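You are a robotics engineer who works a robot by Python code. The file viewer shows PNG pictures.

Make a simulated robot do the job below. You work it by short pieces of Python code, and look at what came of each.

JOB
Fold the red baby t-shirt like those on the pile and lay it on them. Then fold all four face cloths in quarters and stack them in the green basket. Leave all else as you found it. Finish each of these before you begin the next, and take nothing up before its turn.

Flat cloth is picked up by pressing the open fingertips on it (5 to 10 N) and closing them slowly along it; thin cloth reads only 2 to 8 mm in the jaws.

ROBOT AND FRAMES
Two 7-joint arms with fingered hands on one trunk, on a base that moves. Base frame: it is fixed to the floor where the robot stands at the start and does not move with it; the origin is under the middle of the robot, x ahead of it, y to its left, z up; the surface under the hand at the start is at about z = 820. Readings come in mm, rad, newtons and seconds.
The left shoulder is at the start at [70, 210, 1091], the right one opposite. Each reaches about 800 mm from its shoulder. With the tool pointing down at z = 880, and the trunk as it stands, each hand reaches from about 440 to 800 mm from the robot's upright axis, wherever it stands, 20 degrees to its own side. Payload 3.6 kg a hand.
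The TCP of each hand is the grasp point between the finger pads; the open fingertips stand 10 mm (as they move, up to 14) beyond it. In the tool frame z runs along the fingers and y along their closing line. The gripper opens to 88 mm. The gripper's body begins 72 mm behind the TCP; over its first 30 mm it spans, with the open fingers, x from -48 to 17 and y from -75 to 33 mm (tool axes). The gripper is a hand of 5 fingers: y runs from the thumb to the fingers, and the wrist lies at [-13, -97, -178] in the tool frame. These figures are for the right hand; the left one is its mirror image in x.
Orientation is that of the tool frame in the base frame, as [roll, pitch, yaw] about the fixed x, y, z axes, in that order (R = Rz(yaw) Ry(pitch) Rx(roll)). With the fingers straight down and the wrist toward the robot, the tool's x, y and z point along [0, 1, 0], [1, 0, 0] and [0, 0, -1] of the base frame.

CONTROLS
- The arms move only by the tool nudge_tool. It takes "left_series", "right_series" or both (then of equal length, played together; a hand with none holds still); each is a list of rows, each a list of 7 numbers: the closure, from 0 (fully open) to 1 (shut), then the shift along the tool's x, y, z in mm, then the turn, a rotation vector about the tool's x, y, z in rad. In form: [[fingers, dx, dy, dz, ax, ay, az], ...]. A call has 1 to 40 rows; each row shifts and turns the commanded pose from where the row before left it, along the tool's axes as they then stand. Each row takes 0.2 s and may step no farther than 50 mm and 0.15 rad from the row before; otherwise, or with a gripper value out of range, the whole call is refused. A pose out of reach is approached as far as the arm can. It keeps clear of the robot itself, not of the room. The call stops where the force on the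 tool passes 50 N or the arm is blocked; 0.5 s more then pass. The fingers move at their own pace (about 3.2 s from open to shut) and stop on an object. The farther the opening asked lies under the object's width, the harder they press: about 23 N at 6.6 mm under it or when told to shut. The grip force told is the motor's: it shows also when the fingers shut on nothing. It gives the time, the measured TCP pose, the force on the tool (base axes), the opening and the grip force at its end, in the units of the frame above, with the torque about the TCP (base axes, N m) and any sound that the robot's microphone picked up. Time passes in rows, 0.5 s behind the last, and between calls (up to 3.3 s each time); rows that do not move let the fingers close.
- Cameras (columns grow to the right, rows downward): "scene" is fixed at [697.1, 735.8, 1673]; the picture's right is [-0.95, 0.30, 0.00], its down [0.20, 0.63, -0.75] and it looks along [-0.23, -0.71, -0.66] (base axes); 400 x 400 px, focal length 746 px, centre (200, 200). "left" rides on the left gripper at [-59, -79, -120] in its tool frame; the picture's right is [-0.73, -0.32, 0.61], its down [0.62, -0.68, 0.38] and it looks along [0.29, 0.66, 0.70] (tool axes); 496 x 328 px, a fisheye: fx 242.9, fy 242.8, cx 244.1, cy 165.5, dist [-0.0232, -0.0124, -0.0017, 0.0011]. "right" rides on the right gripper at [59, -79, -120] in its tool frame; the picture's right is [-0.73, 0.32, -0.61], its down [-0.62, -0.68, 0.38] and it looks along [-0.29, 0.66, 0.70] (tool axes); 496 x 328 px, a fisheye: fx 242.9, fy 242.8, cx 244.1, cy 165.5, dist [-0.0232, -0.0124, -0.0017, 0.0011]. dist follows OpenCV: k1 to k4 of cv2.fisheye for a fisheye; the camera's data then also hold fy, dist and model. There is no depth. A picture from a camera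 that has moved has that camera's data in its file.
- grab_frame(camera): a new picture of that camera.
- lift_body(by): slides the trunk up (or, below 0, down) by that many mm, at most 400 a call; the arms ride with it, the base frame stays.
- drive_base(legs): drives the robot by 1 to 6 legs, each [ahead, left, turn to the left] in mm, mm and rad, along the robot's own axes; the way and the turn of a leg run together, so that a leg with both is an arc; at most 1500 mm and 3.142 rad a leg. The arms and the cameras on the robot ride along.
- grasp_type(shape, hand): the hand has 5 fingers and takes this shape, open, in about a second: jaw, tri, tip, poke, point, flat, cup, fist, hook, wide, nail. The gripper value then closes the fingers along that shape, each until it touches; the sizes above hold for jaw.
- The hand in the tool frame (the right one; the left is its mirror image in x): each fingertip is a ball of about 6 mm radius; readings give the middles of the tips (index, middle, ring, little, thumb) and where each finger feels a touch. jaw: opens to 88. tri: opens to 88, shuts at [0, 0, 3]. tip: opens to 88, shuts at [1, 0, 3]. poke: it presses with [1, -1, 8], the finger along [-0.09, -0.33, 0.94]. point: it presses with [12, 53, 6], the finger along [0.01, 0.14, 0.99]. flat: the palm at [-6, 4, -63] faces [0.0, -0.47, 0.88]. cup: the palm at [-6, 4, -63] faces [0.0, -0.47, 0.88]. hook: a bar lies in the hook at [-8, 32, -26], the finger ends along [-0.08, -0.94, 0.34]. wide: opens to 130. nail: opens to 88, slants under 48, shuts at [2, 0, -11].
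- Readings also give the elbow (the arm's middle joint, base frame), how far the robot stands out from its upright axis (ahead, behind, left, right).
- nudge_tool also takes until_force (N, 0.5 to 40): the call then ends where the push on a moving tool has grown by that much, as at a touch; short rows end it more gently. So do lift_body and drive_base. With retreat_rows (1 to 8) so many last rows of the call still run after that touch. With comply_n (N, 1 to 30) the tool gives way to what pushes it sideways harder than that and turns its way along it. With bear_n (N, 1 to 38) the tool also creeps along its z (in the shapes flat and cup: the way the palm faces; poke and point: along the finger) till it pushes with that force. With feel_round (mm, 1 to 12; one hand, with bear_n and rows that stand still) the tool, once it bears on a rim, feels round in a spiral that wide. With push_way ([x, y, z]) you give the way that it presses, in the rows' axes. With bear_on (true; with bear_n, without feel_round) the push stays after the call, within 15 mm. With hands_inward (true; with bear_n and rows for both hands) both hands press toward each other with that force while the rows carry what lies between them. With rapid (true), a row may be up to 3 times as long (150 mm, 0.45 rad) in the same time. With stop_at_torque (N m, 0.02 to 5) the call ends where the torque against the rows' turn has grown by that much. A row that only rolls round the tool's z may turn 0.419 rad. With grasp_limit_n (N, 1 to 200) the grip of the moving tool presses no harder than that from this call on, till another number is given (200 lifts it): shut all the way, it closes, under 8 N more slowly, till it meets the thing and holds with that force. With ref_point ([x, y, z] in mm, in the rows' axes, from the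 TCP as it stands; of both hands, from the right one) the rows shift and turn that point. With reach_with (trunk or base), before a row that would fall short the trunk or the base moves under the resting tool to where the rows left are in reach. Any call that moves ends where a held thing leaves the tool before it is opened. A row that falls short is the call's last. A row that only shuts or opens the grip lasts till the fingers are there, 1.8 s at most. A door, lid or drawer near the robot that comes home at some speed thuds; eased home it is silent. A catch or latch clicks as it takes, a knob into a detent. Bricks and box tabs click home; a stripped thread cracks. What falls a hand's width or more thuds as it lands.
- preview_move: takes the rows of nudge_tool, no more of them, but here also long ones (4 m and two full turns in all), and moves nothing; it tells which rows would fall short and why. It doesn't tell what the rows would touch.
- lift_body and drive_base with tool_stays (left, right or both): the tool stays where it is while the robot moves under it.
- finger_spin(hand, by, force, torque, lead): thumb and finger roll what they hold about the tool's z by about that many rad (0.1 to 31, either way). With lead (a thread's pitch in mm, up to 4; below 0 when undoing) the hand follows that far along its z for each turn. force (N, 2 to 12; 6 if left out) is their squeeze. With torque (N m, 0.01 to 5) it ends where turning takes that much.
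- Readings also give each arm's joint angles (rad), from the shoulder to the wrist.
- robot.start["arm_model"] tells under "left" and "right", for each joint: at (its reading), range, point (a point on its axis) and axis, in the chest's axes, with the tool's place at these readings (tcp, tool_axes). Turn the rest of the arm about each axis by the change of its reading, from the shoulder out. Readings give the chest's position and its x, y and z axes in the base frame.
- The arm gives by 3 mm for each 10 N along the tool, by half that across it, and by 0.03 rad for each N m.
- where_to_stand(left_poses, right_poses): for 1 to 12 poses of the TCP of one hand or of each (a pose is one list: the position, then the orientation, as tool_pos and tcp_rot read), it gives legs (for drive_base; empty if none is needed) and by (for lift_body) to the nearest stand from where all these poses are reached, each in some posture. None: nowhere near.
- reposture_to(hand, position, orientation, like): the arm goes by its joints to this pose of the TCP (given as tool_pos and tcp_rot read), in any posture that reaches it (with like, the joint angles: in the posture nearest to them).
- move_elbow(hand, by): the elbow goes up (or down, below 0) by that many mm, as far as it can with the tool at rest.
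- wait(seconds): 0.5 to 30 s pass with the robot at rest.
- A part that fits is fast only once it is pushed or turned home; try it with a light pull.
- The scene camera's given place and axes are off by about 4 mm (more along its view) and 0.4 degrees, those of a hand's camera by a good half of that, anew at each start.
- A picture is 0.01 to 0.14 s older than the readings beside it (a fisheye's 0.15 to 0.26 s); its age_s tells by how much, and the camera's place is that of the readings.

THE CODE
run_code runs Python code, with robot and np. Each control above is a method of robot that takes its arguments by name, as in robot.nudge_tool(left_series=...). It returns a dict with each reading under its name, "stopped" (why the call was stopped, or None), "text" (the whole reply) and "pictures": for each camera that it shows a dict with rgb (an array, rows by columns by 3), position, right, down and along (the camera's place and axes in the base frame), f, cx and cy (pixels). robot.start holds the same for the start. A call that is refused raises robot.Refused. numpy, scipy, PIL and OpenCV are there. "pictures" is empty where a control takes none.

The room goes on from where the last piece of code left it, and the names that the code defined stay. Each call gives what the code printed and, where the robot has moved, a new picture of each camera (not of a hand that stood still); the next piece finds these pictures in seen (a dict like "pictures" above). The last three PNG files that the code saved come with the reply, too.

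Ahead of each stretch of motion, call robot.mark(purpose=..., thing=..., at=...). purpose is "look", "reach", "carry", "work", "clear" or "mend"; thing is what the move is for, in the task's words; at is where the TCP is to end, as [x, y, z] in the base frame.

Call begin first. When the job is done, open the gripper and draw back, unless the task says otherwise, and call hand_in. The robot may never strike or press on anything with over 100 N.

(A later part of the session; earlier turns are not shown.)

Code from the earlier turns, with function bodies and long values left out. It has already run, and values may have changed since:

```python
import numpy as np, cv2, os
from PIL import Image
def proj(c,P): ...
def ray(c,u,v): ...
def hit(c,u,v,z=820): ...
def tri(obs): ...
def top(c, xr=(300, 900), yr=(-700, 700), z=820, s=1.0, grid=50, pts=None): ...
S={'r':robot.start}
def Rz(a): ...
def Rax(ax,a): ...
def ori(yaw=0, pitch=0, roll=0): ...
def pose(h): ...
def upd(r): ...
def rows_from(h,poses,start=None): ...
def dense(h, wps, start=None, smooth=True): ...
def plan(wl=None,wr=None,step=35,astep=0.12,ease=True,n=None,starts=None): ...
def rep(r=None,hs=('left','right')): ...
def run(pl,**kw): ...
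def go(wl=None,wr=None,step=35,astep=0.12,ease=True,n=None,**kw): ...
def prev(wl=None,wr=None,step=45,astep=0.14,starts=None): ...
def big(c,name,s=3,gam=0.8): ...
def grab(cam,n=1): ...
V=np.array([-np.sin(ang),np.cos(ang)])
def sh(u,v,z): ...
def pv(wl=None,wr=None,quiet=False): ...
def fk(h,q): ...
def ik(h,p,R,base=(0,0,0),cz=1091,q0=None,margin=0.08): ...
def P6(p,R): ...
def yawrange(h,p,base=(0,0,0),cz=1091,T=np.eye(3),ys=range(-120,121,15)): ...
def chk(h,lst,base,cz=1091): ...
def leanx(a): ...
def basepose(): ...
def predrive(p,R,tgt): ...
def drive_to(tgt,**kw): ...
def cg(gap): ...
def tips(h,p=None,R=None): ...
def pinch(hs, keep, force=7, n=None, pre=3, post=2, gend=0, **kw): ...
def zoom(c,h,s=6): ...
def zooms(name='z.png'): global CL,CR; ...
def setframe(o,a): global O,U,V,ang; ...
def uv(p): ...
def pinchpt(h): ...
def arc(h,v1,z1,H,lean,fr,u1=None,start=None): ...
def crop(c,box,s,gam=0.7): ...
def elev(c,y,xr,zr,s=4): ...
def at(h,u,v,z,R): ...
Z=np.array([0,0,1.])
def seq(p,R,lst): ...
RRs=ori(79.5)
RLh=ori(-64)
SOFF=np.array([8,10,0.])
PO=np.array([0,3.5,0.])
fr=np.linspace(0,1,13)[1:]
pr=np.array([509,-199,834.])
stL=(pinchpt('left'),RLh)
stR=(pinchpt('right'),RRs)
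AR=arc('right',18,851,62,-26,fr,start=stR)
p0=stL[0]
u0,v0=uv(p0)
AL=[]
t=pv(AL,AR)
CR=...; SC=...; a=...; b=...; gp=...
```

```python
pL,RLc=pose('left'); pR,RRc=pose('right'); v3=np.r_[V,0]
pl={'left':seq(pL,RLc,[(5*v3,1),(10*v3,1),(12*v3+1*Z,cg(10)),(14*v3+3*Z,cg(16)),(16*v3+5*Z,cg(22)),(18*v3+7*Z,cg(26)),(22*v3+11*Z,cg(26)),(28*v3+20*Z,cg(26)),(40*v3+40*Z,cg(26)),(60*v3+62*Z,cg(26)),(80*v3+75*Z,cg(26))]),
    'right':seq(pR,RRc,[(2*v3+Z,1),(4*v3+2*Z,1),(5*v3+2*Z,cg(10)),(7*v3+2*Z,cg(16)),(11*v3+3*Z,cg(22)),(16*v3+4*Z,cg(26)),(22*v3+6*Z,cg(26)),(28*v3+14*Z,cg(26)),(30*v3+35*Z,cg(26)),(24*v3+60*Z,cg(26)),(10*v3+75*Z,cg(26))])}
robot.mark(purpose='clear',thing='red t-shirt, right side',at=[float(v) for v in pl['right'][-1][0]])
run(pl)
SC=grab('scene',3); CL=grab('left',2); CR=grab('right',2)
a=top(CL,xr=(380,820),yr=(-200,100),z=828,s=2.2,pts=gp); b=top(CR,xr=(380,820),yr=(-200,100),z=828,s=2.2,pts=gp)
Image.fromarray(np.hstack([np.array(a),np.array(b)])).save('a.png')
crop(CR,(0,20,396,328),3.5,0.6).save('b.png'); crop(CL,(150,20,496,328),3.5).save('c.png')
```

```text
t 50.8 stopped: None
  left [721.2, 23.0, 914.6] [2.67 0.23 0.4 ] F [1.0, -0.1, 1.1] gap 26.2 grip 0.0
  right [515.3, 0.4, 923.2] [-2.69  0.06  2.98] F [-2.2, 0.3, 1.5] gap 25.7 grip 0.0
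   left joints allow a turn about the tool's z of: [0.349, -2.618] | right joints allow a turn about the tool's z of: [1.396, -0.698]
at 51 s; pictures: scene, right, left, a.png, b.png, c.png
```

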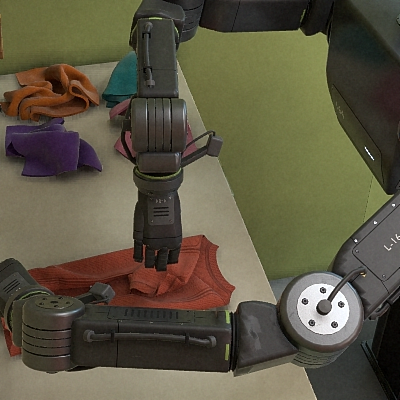

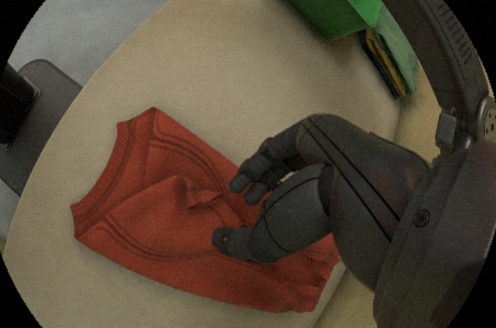

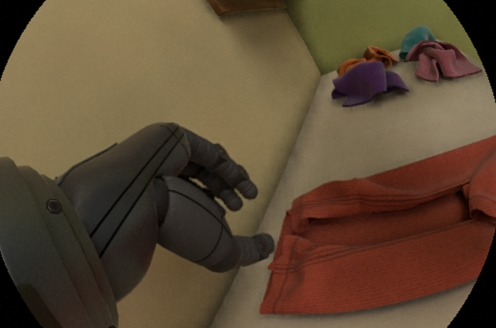

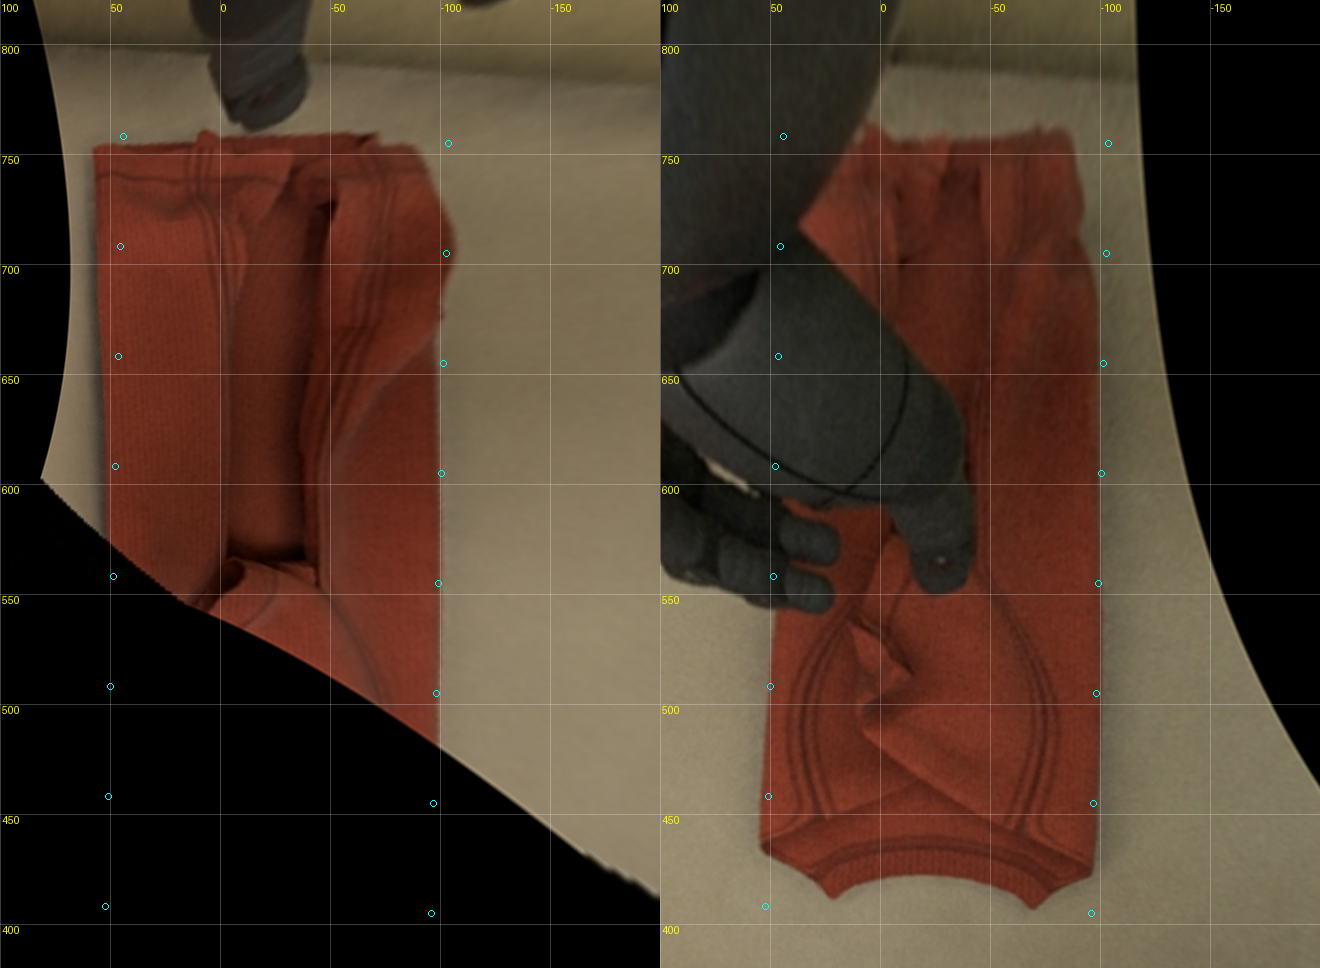

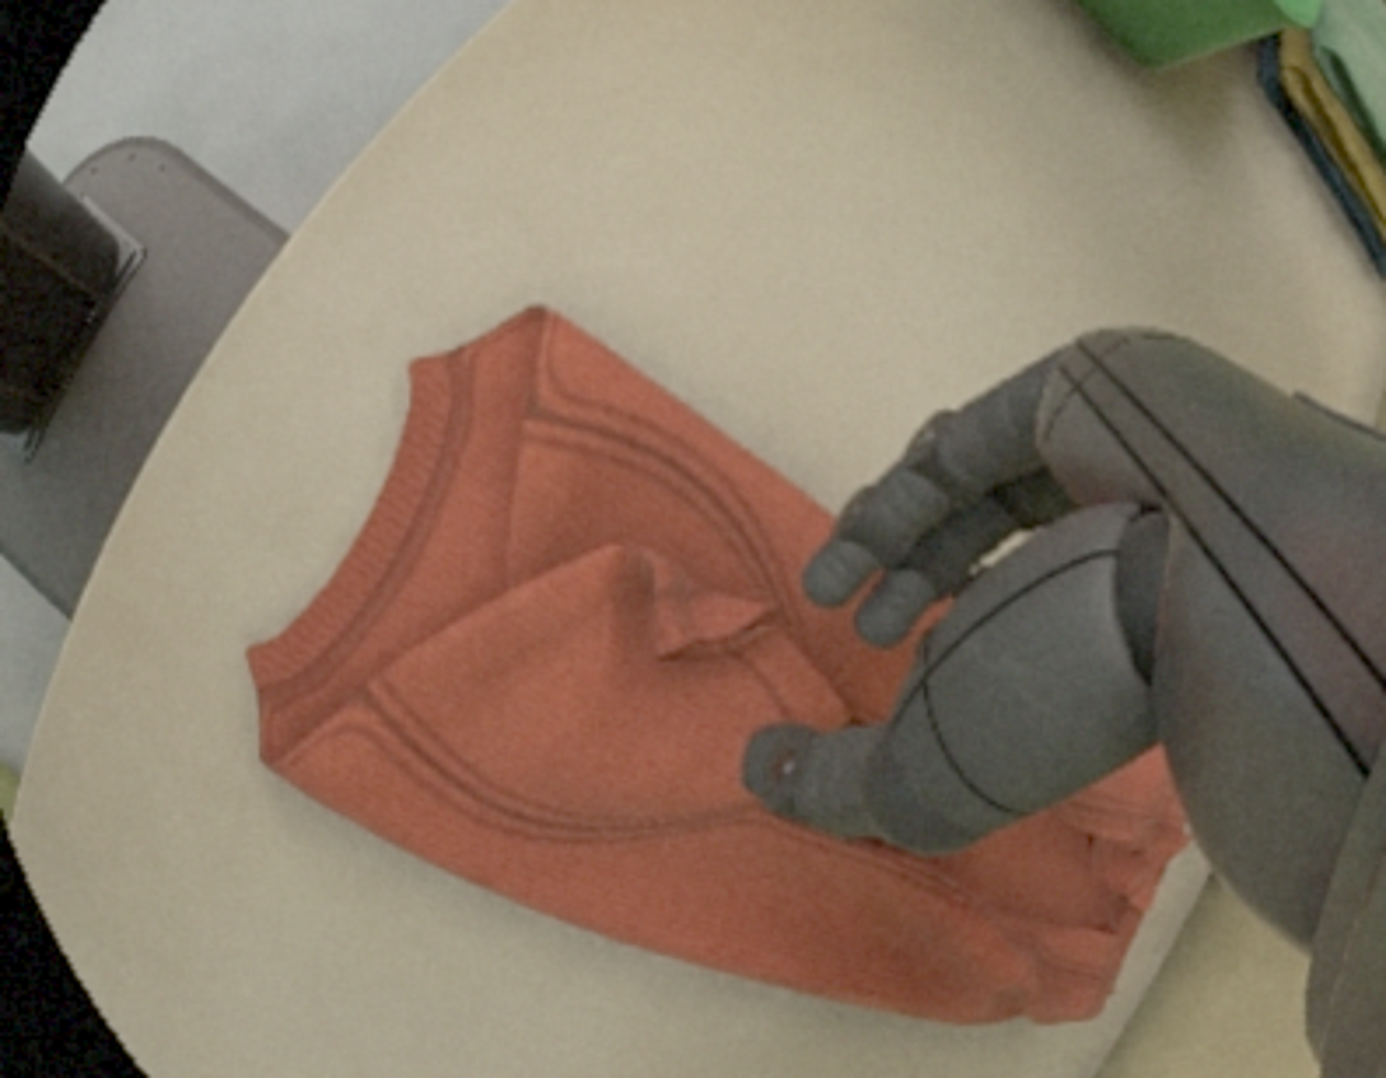

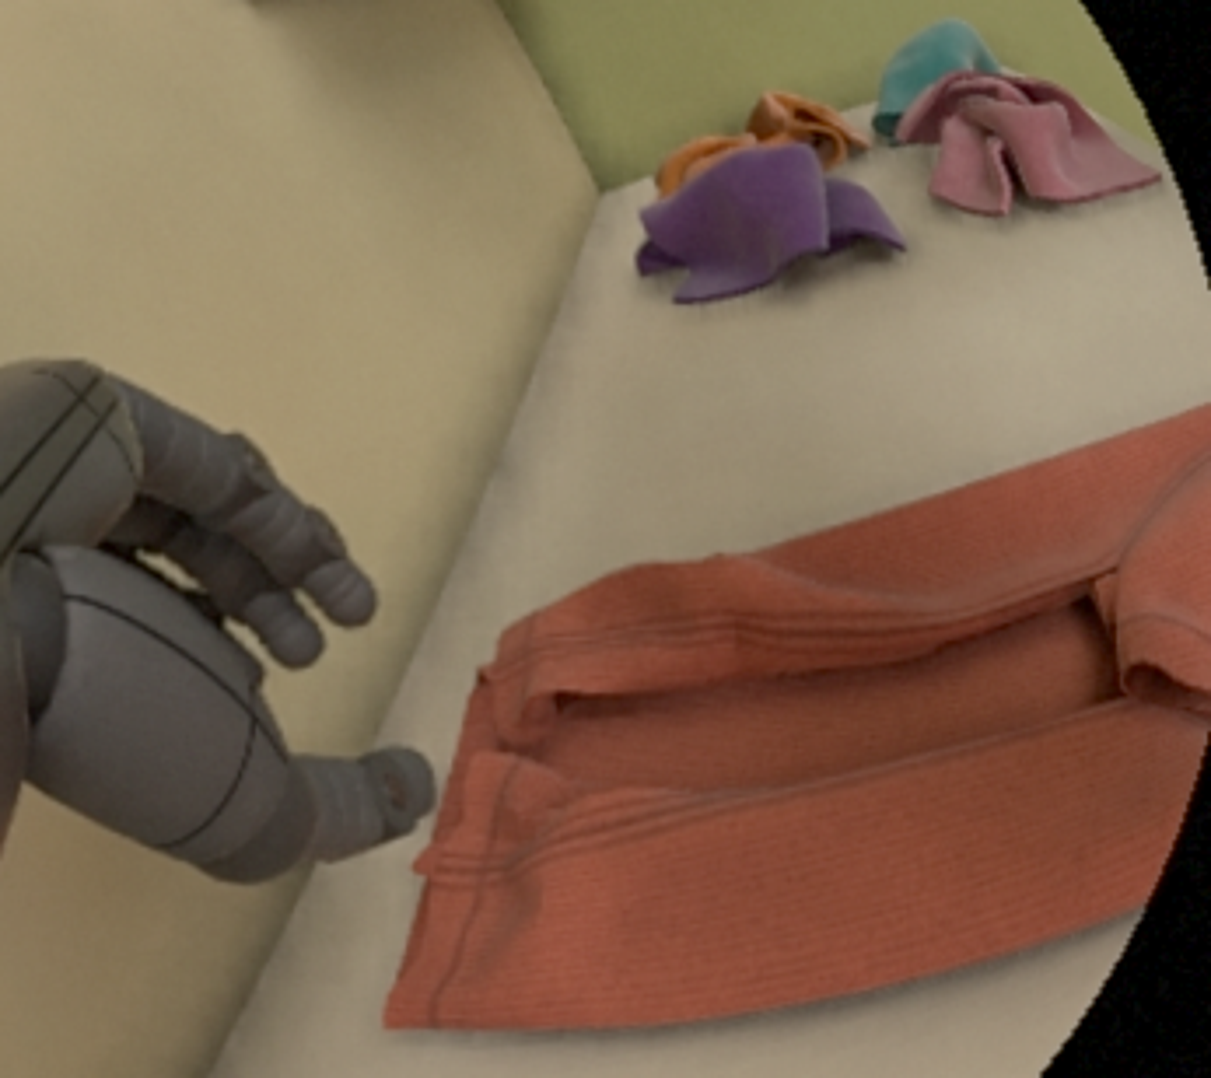

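```python
def leany(a): return Rax([0,1,0],a)   # a>0: the wrist goes forward (+x)
print(basepose(),S['r']['chest position'])
for base,cz in (((54,-85,-3.3),1091),((60,-22,-3.3),1091),((60,-22,-3.3),1140)):
    print(base,cz)
    for yw in (35,50):
        a=chk('left',[([442,35,831],ori(-yw)),([585,35,970],leany(8)@ori(-yw)),([735,35,852],leany(12)@ori(-yw))],base,cz)
        b=chk('right',[([433,-78,831],ori(yw)),([585,-78,970],leany(8)@ori(yw)),([735,-78,852],leany(12)@ori(yw))],base,cz)
```

```text
[ 51.         -85.7         -3.32315521] [56.4, -81.0, 1091.9]
(54, -85, -3.3) 1091
   left [442  35 831] err 8.4 0.034 q [ 1.77  1.07 -2.15  2.43  0.75 -0.86  1.12] elbow [ 319.  368. 1110.] wrist [ 384.  101. 1008.]
   left [585  35 970] err 0.0 0.000 q [ 1.89  0.89 -1.77  1.84  1.63 -1.04  0.45] elbow [ 355.  329. 1153.] wrist [ 538.  101. 1156.]
   left [735  35 852] err 0.0 0.000 q [ 1.52  0.44 -1.67  0.86  1.81 -1.   -0.16] elbow [ 431.  208. 1074.] wrist [ 701.  101. 1041.]
   right [433 -78 831] err 0.0 0.000 q [ 1.47  0.48 -1.79  2.27  0.7  -1.2   1.32] elbow [ 388. -431. 1058.] wrist [ 361. -144. 1009.]
   right [585 -78 970] err 0.0 0.000 q [ 1.6   0.37 -1.41  1.6   1.38 -1.25  0.62] elbow [ 403. -399. 1106.] wrist [ 538. -144. 1156.]
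   right [735 -78 852] err 8.3 0.039 q [ 1.42 -0.1  -1.33  0.45  1.44 -1.06 -0.13] elbow [ 415. -257. 1054.] wrist [ 686. -147. 1040.]
   left [442  35 831] err 0.0 0.000 q [ 1.59  1.17 -1.94  2.42  0.92 -0.78  0.66] elbow [ 296.  384. 1083.] wrist [ 389.  117. 1009.]
   left [585  35 970] err 0.0 0.000 q [ 1.72  0.9  -1.58  1.76  1.75 -1.1   0.07] elbow [ 360.  331. 1123.] wrist [ 558.  117. 1153.]
   left [735  35 852] err 0.0 0.000 q [ 1.45  0.36 -1.49  0.63  1.89 -1.15 -0.59] elbow [ 436.  184. 1059.] wrist [ 720.  117. 1037.]
   right [433 -78 831] err 0.0 0.000 q [ 1.5   0.54 -1.81  2.24  0.81 -0.99  1.01] elbow [ 381. -447. 1065.] wrist [ 380. -160. 1009.]
   right [585 -78 970] err 0.0 0.000 q [ 1.59  0.38 -1.4   1.54  1.55 -1.18  0.27] elbow [ 402. -403. 1102.] wrist [ 558. -160. 1153.]
   right [735 -78 852] err 15.8 0.076 q [ 1.4  -0.07 -1.27  0.45  1.56 -1.08 -0.45] elbow [ 416. -266. 1050.] wrist [ 690. -166. 1036.]
(60, -22, -3.3) 1091
   left [442  35 831] err 4.1 0.015 q [ 1.58  0.84 -1.93  2.43  0.68 -1.08  1.29] elbow [ 378.  382. 1084.] wrist [ 376.   99. 1009.]
   left [585  35 970] err 0.0 0.000 q [ 1.73  0.74 -1.57  1.83  1.49 -1.16  0.61] elbow [ 396.  355. 1130.] wrist [ 538.  101. 1156.]
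   left [735  35 852] err 0.0 0.000 q [ 1.46  0.33 -1.52  0.86  1.61 -1.04 -0.02] elbow [ 444.  239. 1060.] wrist [ 701.  101. 1041.]
   right [433 -78 831] err 0.0 0.000 q [ 1.48  0.72 -1.82  2.4   0.69 -1.13  1.22] elbow [ 354. -432. 1062.] wrist [ 361. -144. 1009.]
   right [585 -78 970] err 0.0 0.000 q [ 1.63  0.56 -1.45  1.72  1.45 -1.22  0.55] elbow [ 385. -389. 1111.] wrist [ 538. -144. 1156.]
   right [735 -78 852] err 0.0 0.000 q [ 1.43  0.04 -1.38  0.52  1.56 -1.1  -0.21] elbow [ 424. -236. 1055.] wrist [ 701. -144. 1041.]
   left [442  35 831] err 0.0 0.000 q [ 1.53  0.93 -1.87  2.41  0.8  -0.91  0.92] elbow [ 360.  401. 1074.] wrist [ 389.  117. 1009.]
   left [585  35 970] err 0.0 0.000 q [ 1.65  0.75 -1.49  1.76  1.64 -1.13  0.24] elbow [ 396.  358. 1114.] wrist [ 558.  117. 1153.]
   left [735  35 852] err 0.0 0.000 q [ 1.43  0.26 -1.42  0.66  1.76 -1.13 -0.46] elbow [ 446.  218. 1053.] wrist [ 720.  117. 1037.]
   right [433 -78 831] err 0.0 0.000 q [ 1.52  0.77 -1.85  2.35  0.83 -0.91  0.89] elbow [ 344. -444. 1072.] wrist [ 380. -160. 1009.]
   right [585 -78 970] err 0.0 0.000 q [ 1.62  0.57 -1.45  1.64  1.63 -1.15  0.19] elbow [ 383. -391. 1109.] wrist [ 558. -160. 1153.]
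   right [735 -78 852] err 7.0 0.035 q [ 1.42  0.03 -1.33  0.45  1.69 -1.14 -0.56] elbow [ 424. -234. 1053.] wrist [ 707. -161. 1037.]
(60, -22, -3.3) 1140
   left [442  35 831] err 0.0 0.000 q [ 1.34  0.85 -1.88  2.38  0.48 -1.09  1.27] elbow [ 369.  384. 1082.] wrist [ 370.  101. 1009.]
   left [585  35 970] err 0.0 0.000 q [ 1.57  0.75 -1.52  1.86  1.35 -1.14  0.63] elbow [ 397.  357. 1141.] wrist [ 538.  101. 1156.]
   left [735  35 852] err 0.0 0.000 q [ 1.34  0.29 -1.44  0.79  1.52 -1.   -0.07] elbow [ 440.  229. 1077.] wrist [ 701.  101. 1041.]
   right [433 -78 831] err 0.0 0.000 q [ 1.35  0.71 -1.87  2.33  0.52 -1.09  1.23] elbow [ 350. -428. 1077.] wrist [ 361. -144. 1009.]
   right [585 -78 970] err 0.0 0.000 q [ 1.54  0.57 -1.48  1.74  1.35 -1.15  0.56] elbow [ 384. -391. 1134.] wrist [ 538. -144. 1156.]
   right [735 -78 852] err 1.7 0.008 q [ 1.35  0.   -1.35  0.45  1.52 -1.03 -0.27] elbow [ 420. -226. 1080.] wrist [ 698. -144. 1041.]
   left [442  35 831] err 0.0 0.000 q [ 1.39  0.9  -1.91  2.34  0.62 -0.86  0.95] elbow [ 361.  396. 1094.] wrist [ 389.  117. 1009.]
   left [585  35 970] err 0.0 0.000 q [ 1.55  0.76 -1.51  1.78  1.55 -1.06  0.25] elbow [ 395.  360. 1139.] wrist [ 558.  117. 1153.]
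   left [735  35 852] err 0.0 0.000 q [ 1.34  0.21 -1.38  0.55  1.73 -1.08 -0.55] elbow [ 443.  202. 1077.] wrist [ 720.  117. 1037.]
   right [433 -78 831] err 0.0 0.000 q [ 1.39  0.76 -1.89  2.28  0.67 -0.86  0.91] elbow [ 344. -439. 1089.] wrist [ 380. -160. 1009.]
   right [585 -78 970] err 0.0 0.000 q [ 1.52  0.57 -1.47  1.66  1.55 -1.08  0.19] elbow [ 382. -394. 1131.] wrist [ 558. -160. 1153.]
   right [735 -78 852] err 10.5 0.050 q [ 1.33  0.03 -1.3   0.45  1.64 -1.06 -0.59] elbow [ 419. -234. 1076.] wrist [ 700. -162. 1038.]
at 51 s; pictures: none, as the robot has not moved
```

```python
tgt=(58,-22,-3.3)
RLn=ori(-42); RRn=ori(40)
pl,Rl=predrive([442,35,880],RLn,tgt); pr,Rr=predrive([433,-78,880],RRn,tgt)
wl=[([620,60,920],leanx(-12)@ori(-55),cg(26)),(pl+[30,10,15],ori(-45)),(pl,Rl)]
wr=[([480,-110,918],leanx(-8)@ori(60),cg(26)),(pr+[5,0,12],ori(43)),(pr,Rr)]
t=pv(wl,wr)
if t.startswith('every'):
    robot.mark(purpose='reach',thing='red t-shirt, both shoulders',at=[442,35,833])
    go(wl,wr,step=42,astep=0.135)
    drive_to(tgt)
    CL=grab('left',2); CR=grab('right',2); SC=grab('scene',2)
    pts=np.r_[tips('left'),tips('right')]
    a=top(CL,xr=(380,560),yr=(-130,100),z=826,s=3,pts=pts); b=top(CR,xr=(380,560),yr=(-130,100),z=826,s=3,pts=pts)
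    Image.fromarray(np.hstack([np.array(a),np.array(b)])).save('a.png')
```

```text
every row is in reach
t 54.2 stopped: None
  left [435.5, -29.3, 879.3] [ 3.14 -0.    0.84] F [-0.2, -0.6, 0.5] gap 26.2 grip 0.1
  right [425.7, -143.6, 880.1] [-3.14  0.    2.27] F [-0.3, 0.0, 0.1] gap 25.7 grip 0.1
   left joints allow a turn about the tool's z of: [3.491, -2.618] | right joints allow a turn about the tool's z of: [2.443, -3.491]
t 55.9 stopped: None
  left [442.6, 35.5, 879.1] [ 3.14 -0.    0.84] F [0.4, -0.4, -0.1] gap 26.2 grip 0.0
  right [433.1, -78.8, 880.1] [-3.14  0.    2.27] F [-0.6, -0.4, 0.3] gap 25.7 grip 0.0
base [ 59.3        -15.          -3.26585943] [62.4, -17.4, 1091.8]
at 56 s; pictures: scene, right, left, a.png
```

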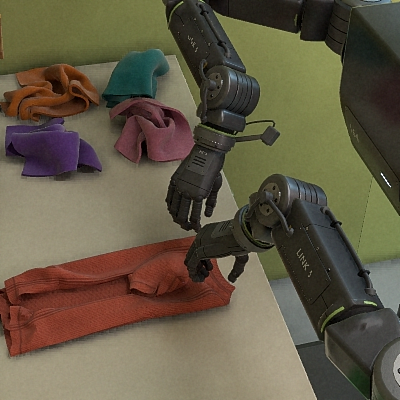

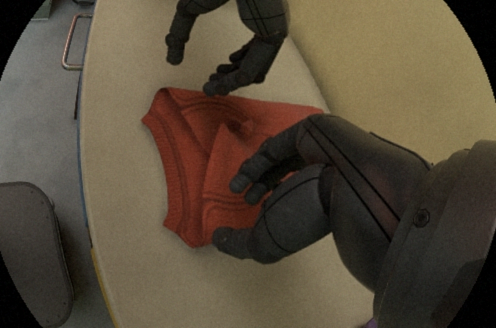

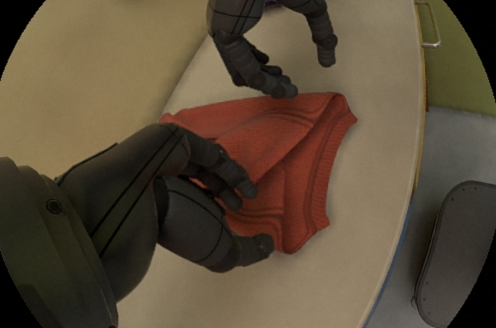

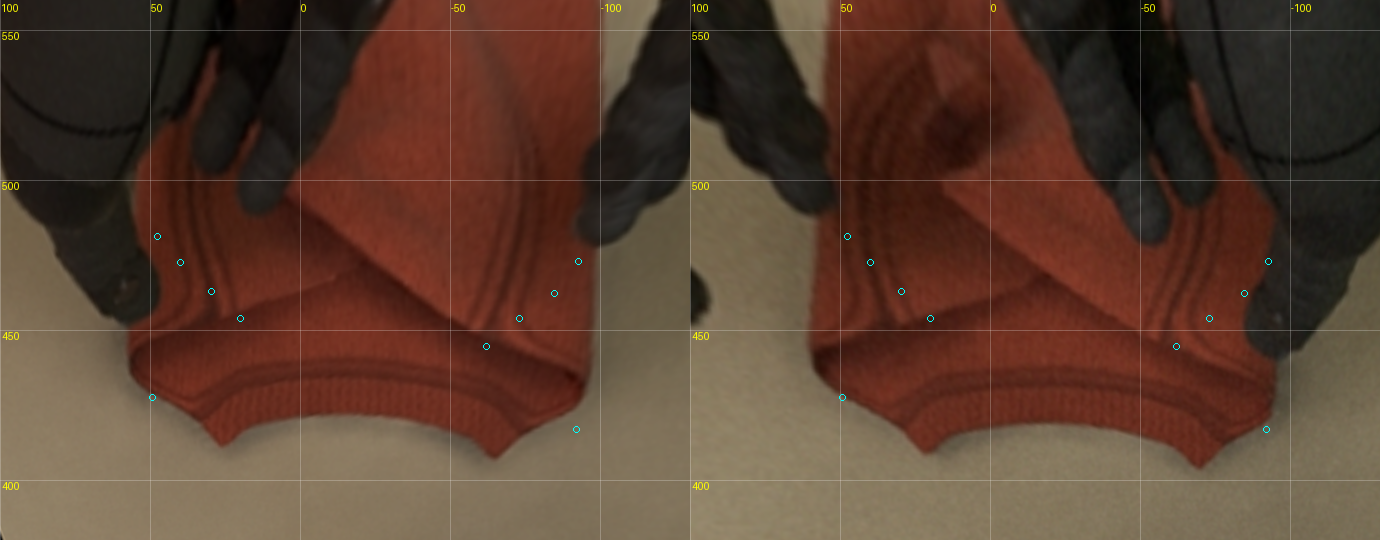

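```python
RLn=ori(-42,4); RRn=ori(40,4)
pl=np.array([444,35.5,836.]); pr=np.array([436.5,-76,836.])
wl=[(pl+[0,0,20],RLn),(pl,RLn)]; wr=[(pr+[0,0,20],RRn),(pr,RRn)]
t=pv(wl,wr)
if t.startswith('every'):
    go(wl,wr,step=16)
    robot.mark(purpose='work',thing='red t-shirt, pinch the shoulders',at=[450,30,831])
    r=pinch(('left','right'),{'left':0.7,'right':0.7},force=8,grasp_limit_n=18)
    zooms()
```

```text
every row is in reach
t 58.1 stopped: None
  left [443.8, 36.4, 835.6] [3.07 0.   0.84] F [-0.3, -0.3, 1.1] gap 26.2 grip 0.1
  right [436.7, -74.3, 835.5] [3.07 0.   2.27] F [0.0, -0.5, 0.0] gap 25.7 grip 0.0
   left joints allow a turn about the tool's z of: [4.014, -0.349] | right joints allow a turn about the tool's z of: [1.571, -0.698]
t 60.8 stopped: None
  left [449.6, 30.3, 830.9] [ 3.06 -0.    0.84] F [-0.6, 1.5, 9.8] gap 7.7 grip 18.3
  right [443.2, -69.4, 830.7] [3.07 0.   2.27] F [0.2, -1.1, 7.2] gap 8.0 grip 18.8
   left_mean force: [-1.7, 0.29, 8.56] | right_mean force: [-0.34, -0.83, 7.22] | left joints allow a turn about the tool's z of: [4.014, -0.349] | right joints allow a turn about the tool's z of: [1.745, -0.698]
left [[-5.1, 10.2, 3.1], [8.6, 7.6, 2.4], [23.3, 7.0, 1.1], [35.9, 6.8, -10.1], [-1.5, -1.0, -1.1]]
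right [[7.1, 7.0, 1.4], [-8.6, 8.7, 1.9], [-22.7, 5.8, 1.2], [-35.9, 6.9, -9.7], [0.5, 1.9, -1.6]]
at 61 s; pictures: scene, right, left, z.png
```

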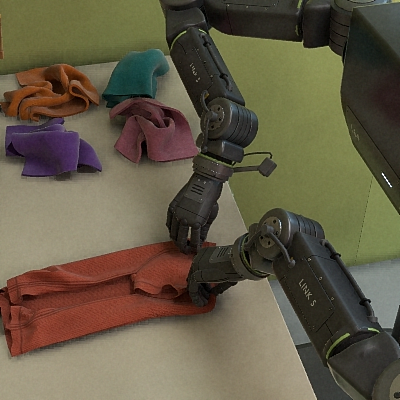

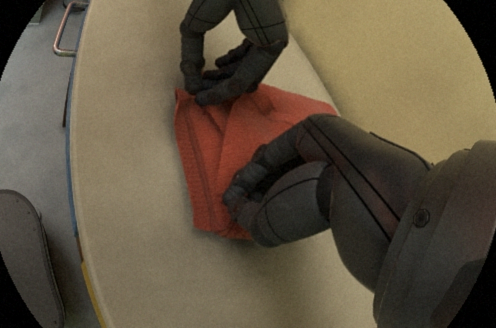

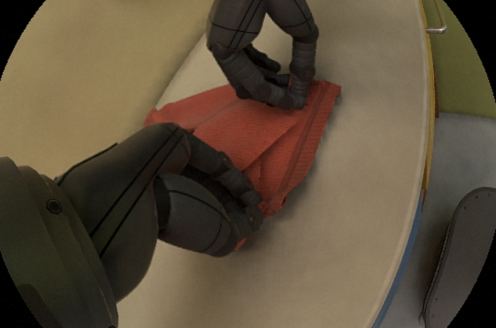

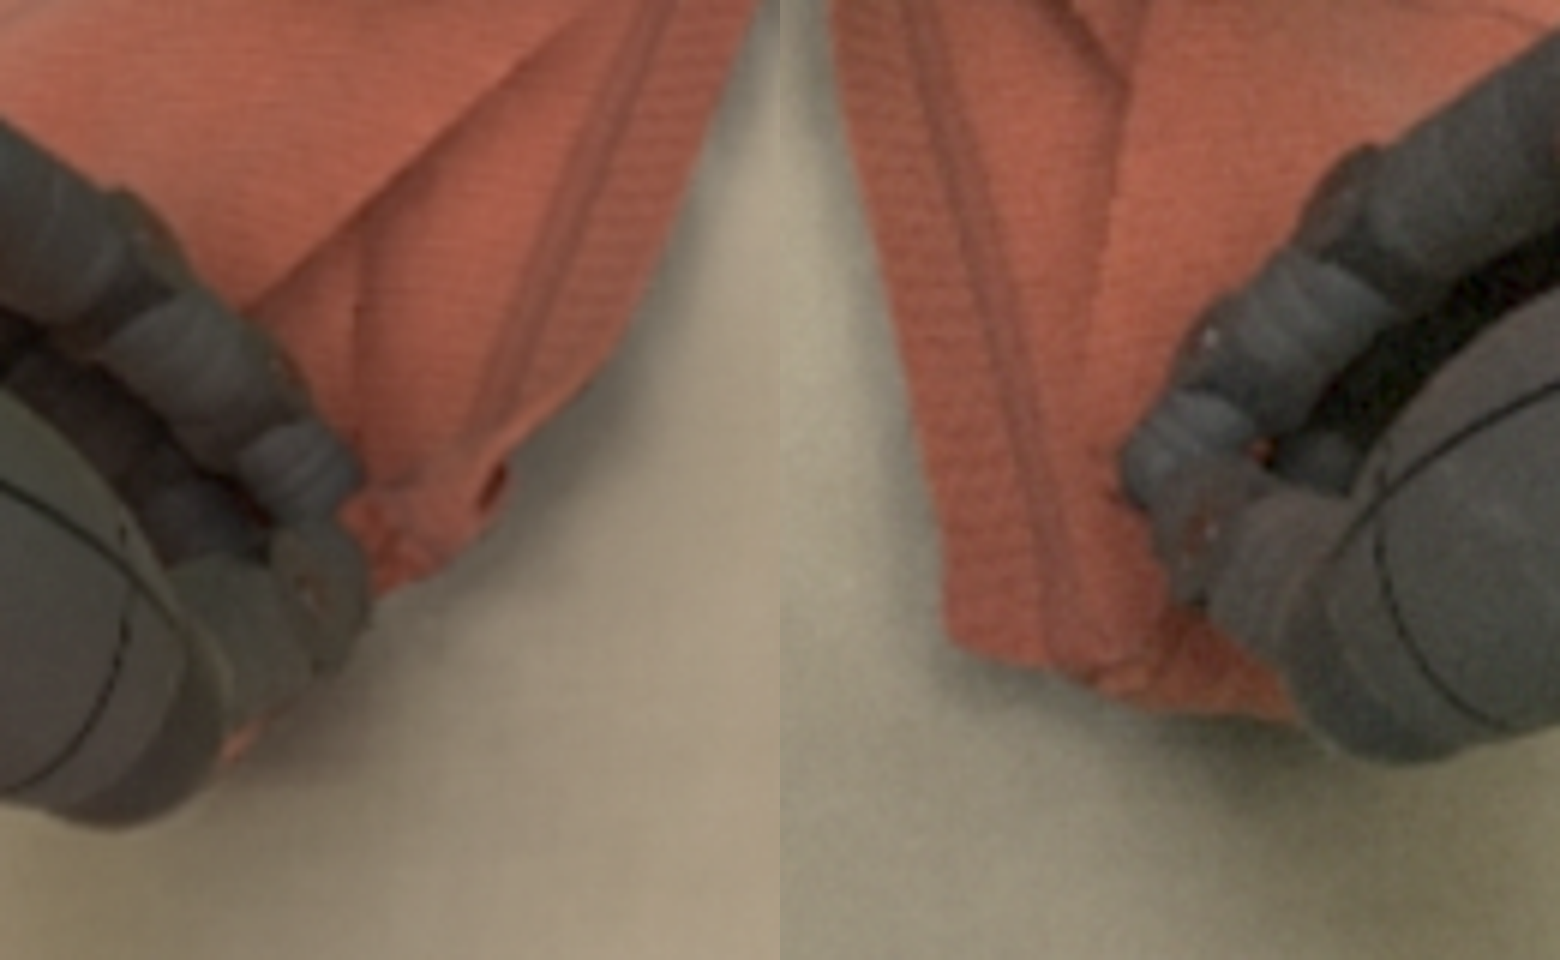

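```python
CL=grab('left',4); CR=grab('right',4); SC=grab('scene',3)
a=crop(CL,(225,40,355,150),6,0.55); b=crop(CR,(160,40,290,150),6,0.55)
Image.fromarray(np.hstack([np.array(a),np.array(b)])).save('a.png')
crop(SC,(150,210,260,330),9,0.6).save('b.png')
pts=np.r_[tips('left'),tips('right')]
a=top(CL,xr=(380,560),yr=(-130,100),z=824,s=3,pts=pts); b=top(CR,xr=(380,560),yr=(-130,100),z=824,s=3,pts=pts)
Image.fromarray(np.hstack([np.array(a),np.array(b)])).save('c.png')
```

```text
at 61 s; pictures: a.png, b.png, c.png
```

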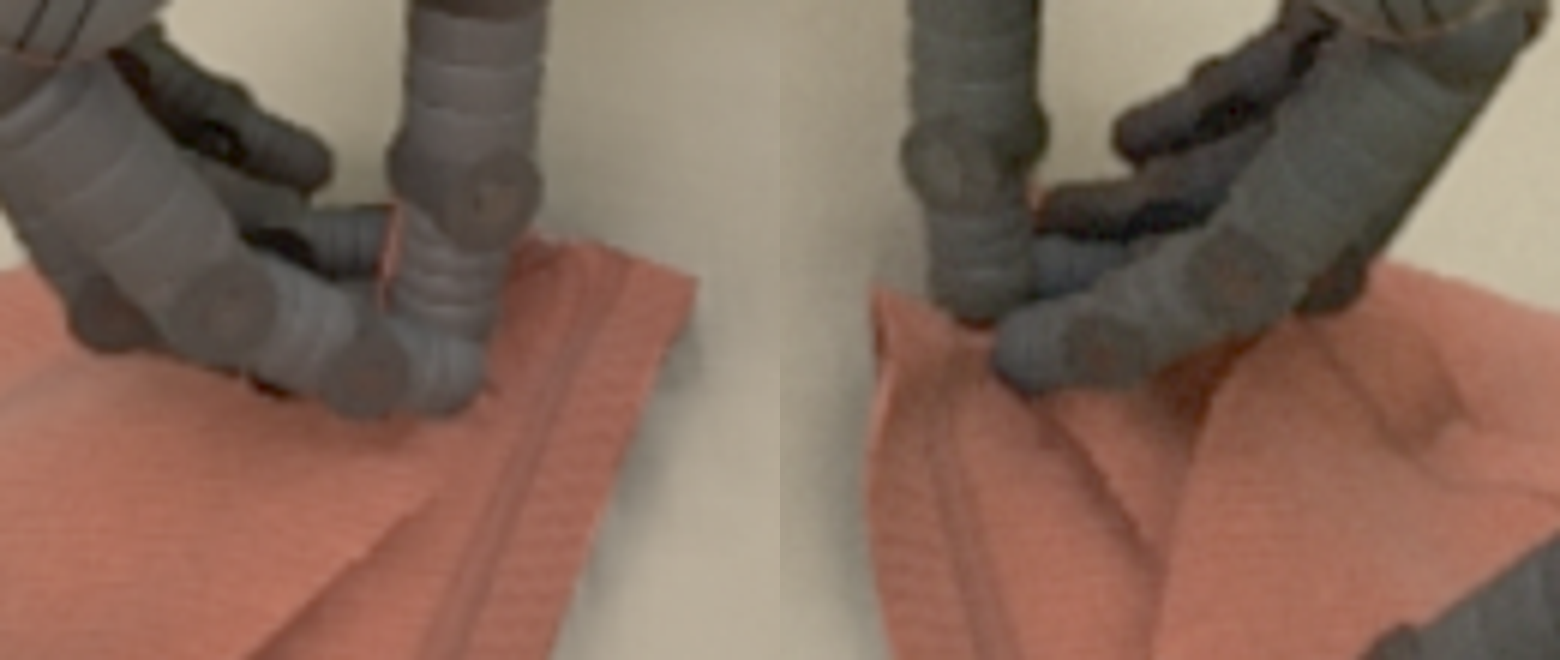

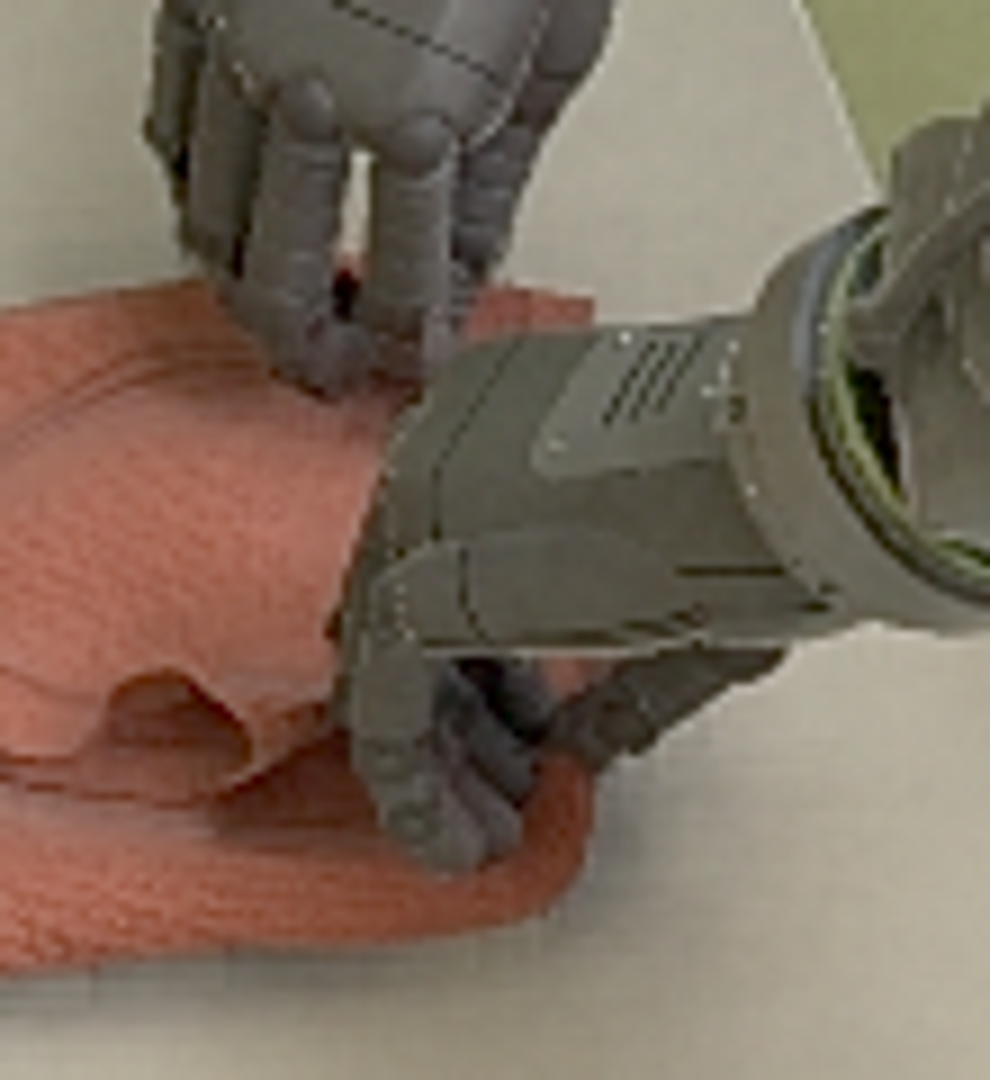

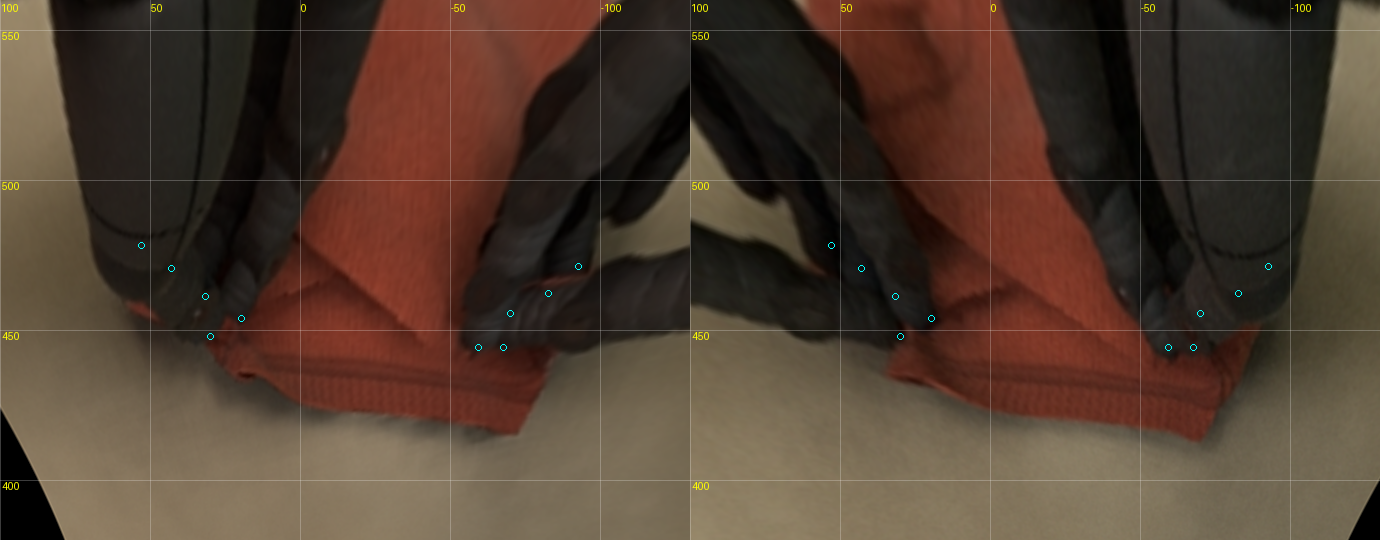

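```python
sL=pinchpt('left'); sR=pinchpt('right'); print(sL,sR)
def halfarc(p0,R0_,p1,H,lean,fr):
    out=[]
    for f in fr:
        th=np.pi*f; w=0.75*(1-np.cos(th))/2+0.25*f
        R=leany(lean*f)@R0_
        p=np.array([p0[0]+(p1[0]-p0[0])*w,p0[1]+(p1[1]-p0[1])*min(1,2*f),p0[2]+(p1[2]-p0[2])*w+H*np.sin(th)])
        out.append((p-R@PO,R,None))
    return out
fr=np.linspace(0,1,17)[1:]
AL=halfarc(sL,RLn,[722,37,858],108,14,fr); AR=halfarc(sR,RRn,[726,-74,858],110,14,fr)
t=pv(AL,AR)
robot.mark(purpose='work',thing='red t-shirt, fold it in half',at=[float(v) for v in AL[-1][0]])
go(AL[:7],AR[:7],step=18)
CL=grab('left',2); CR=grab('right',2); SC=grab('scene',2)
a=crop(CL,(150,20,430,328),2.8,0.6); b=crop(CR,(66,20,346,328),2.8,0.6)
Image.fromarray(np.hstack([np.array(a),np.array(b)])).save('a.png')
crop(SC,(0,130,270,400),4.5,0.6).save('b.png')
```

```text
[452.18891301  27.95995591 831.16781172] [445.87099485 -67.15287689 830.95734069]
every row is in reach
t 64.3 stopped: None
  left [561.7, 38.7, 944.1] [-3.13  0.07  0.84] F [-0.3, -0.1, 0.1] gap 3.1 grip 18.5
  right [558.9, -75.4, 946.2] [-3.13 -0.07  2.27] F [-0.4, -0.4, -0.3] gap 4.1 grip 18.0
   left joints allow a turn about the tool's z of: [1.571, -2.094] | right joints allow a turn about the tool's z of: [2.094, -1.396]
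at 65 s; pictures: scene, right, left, a.png, b.png
```

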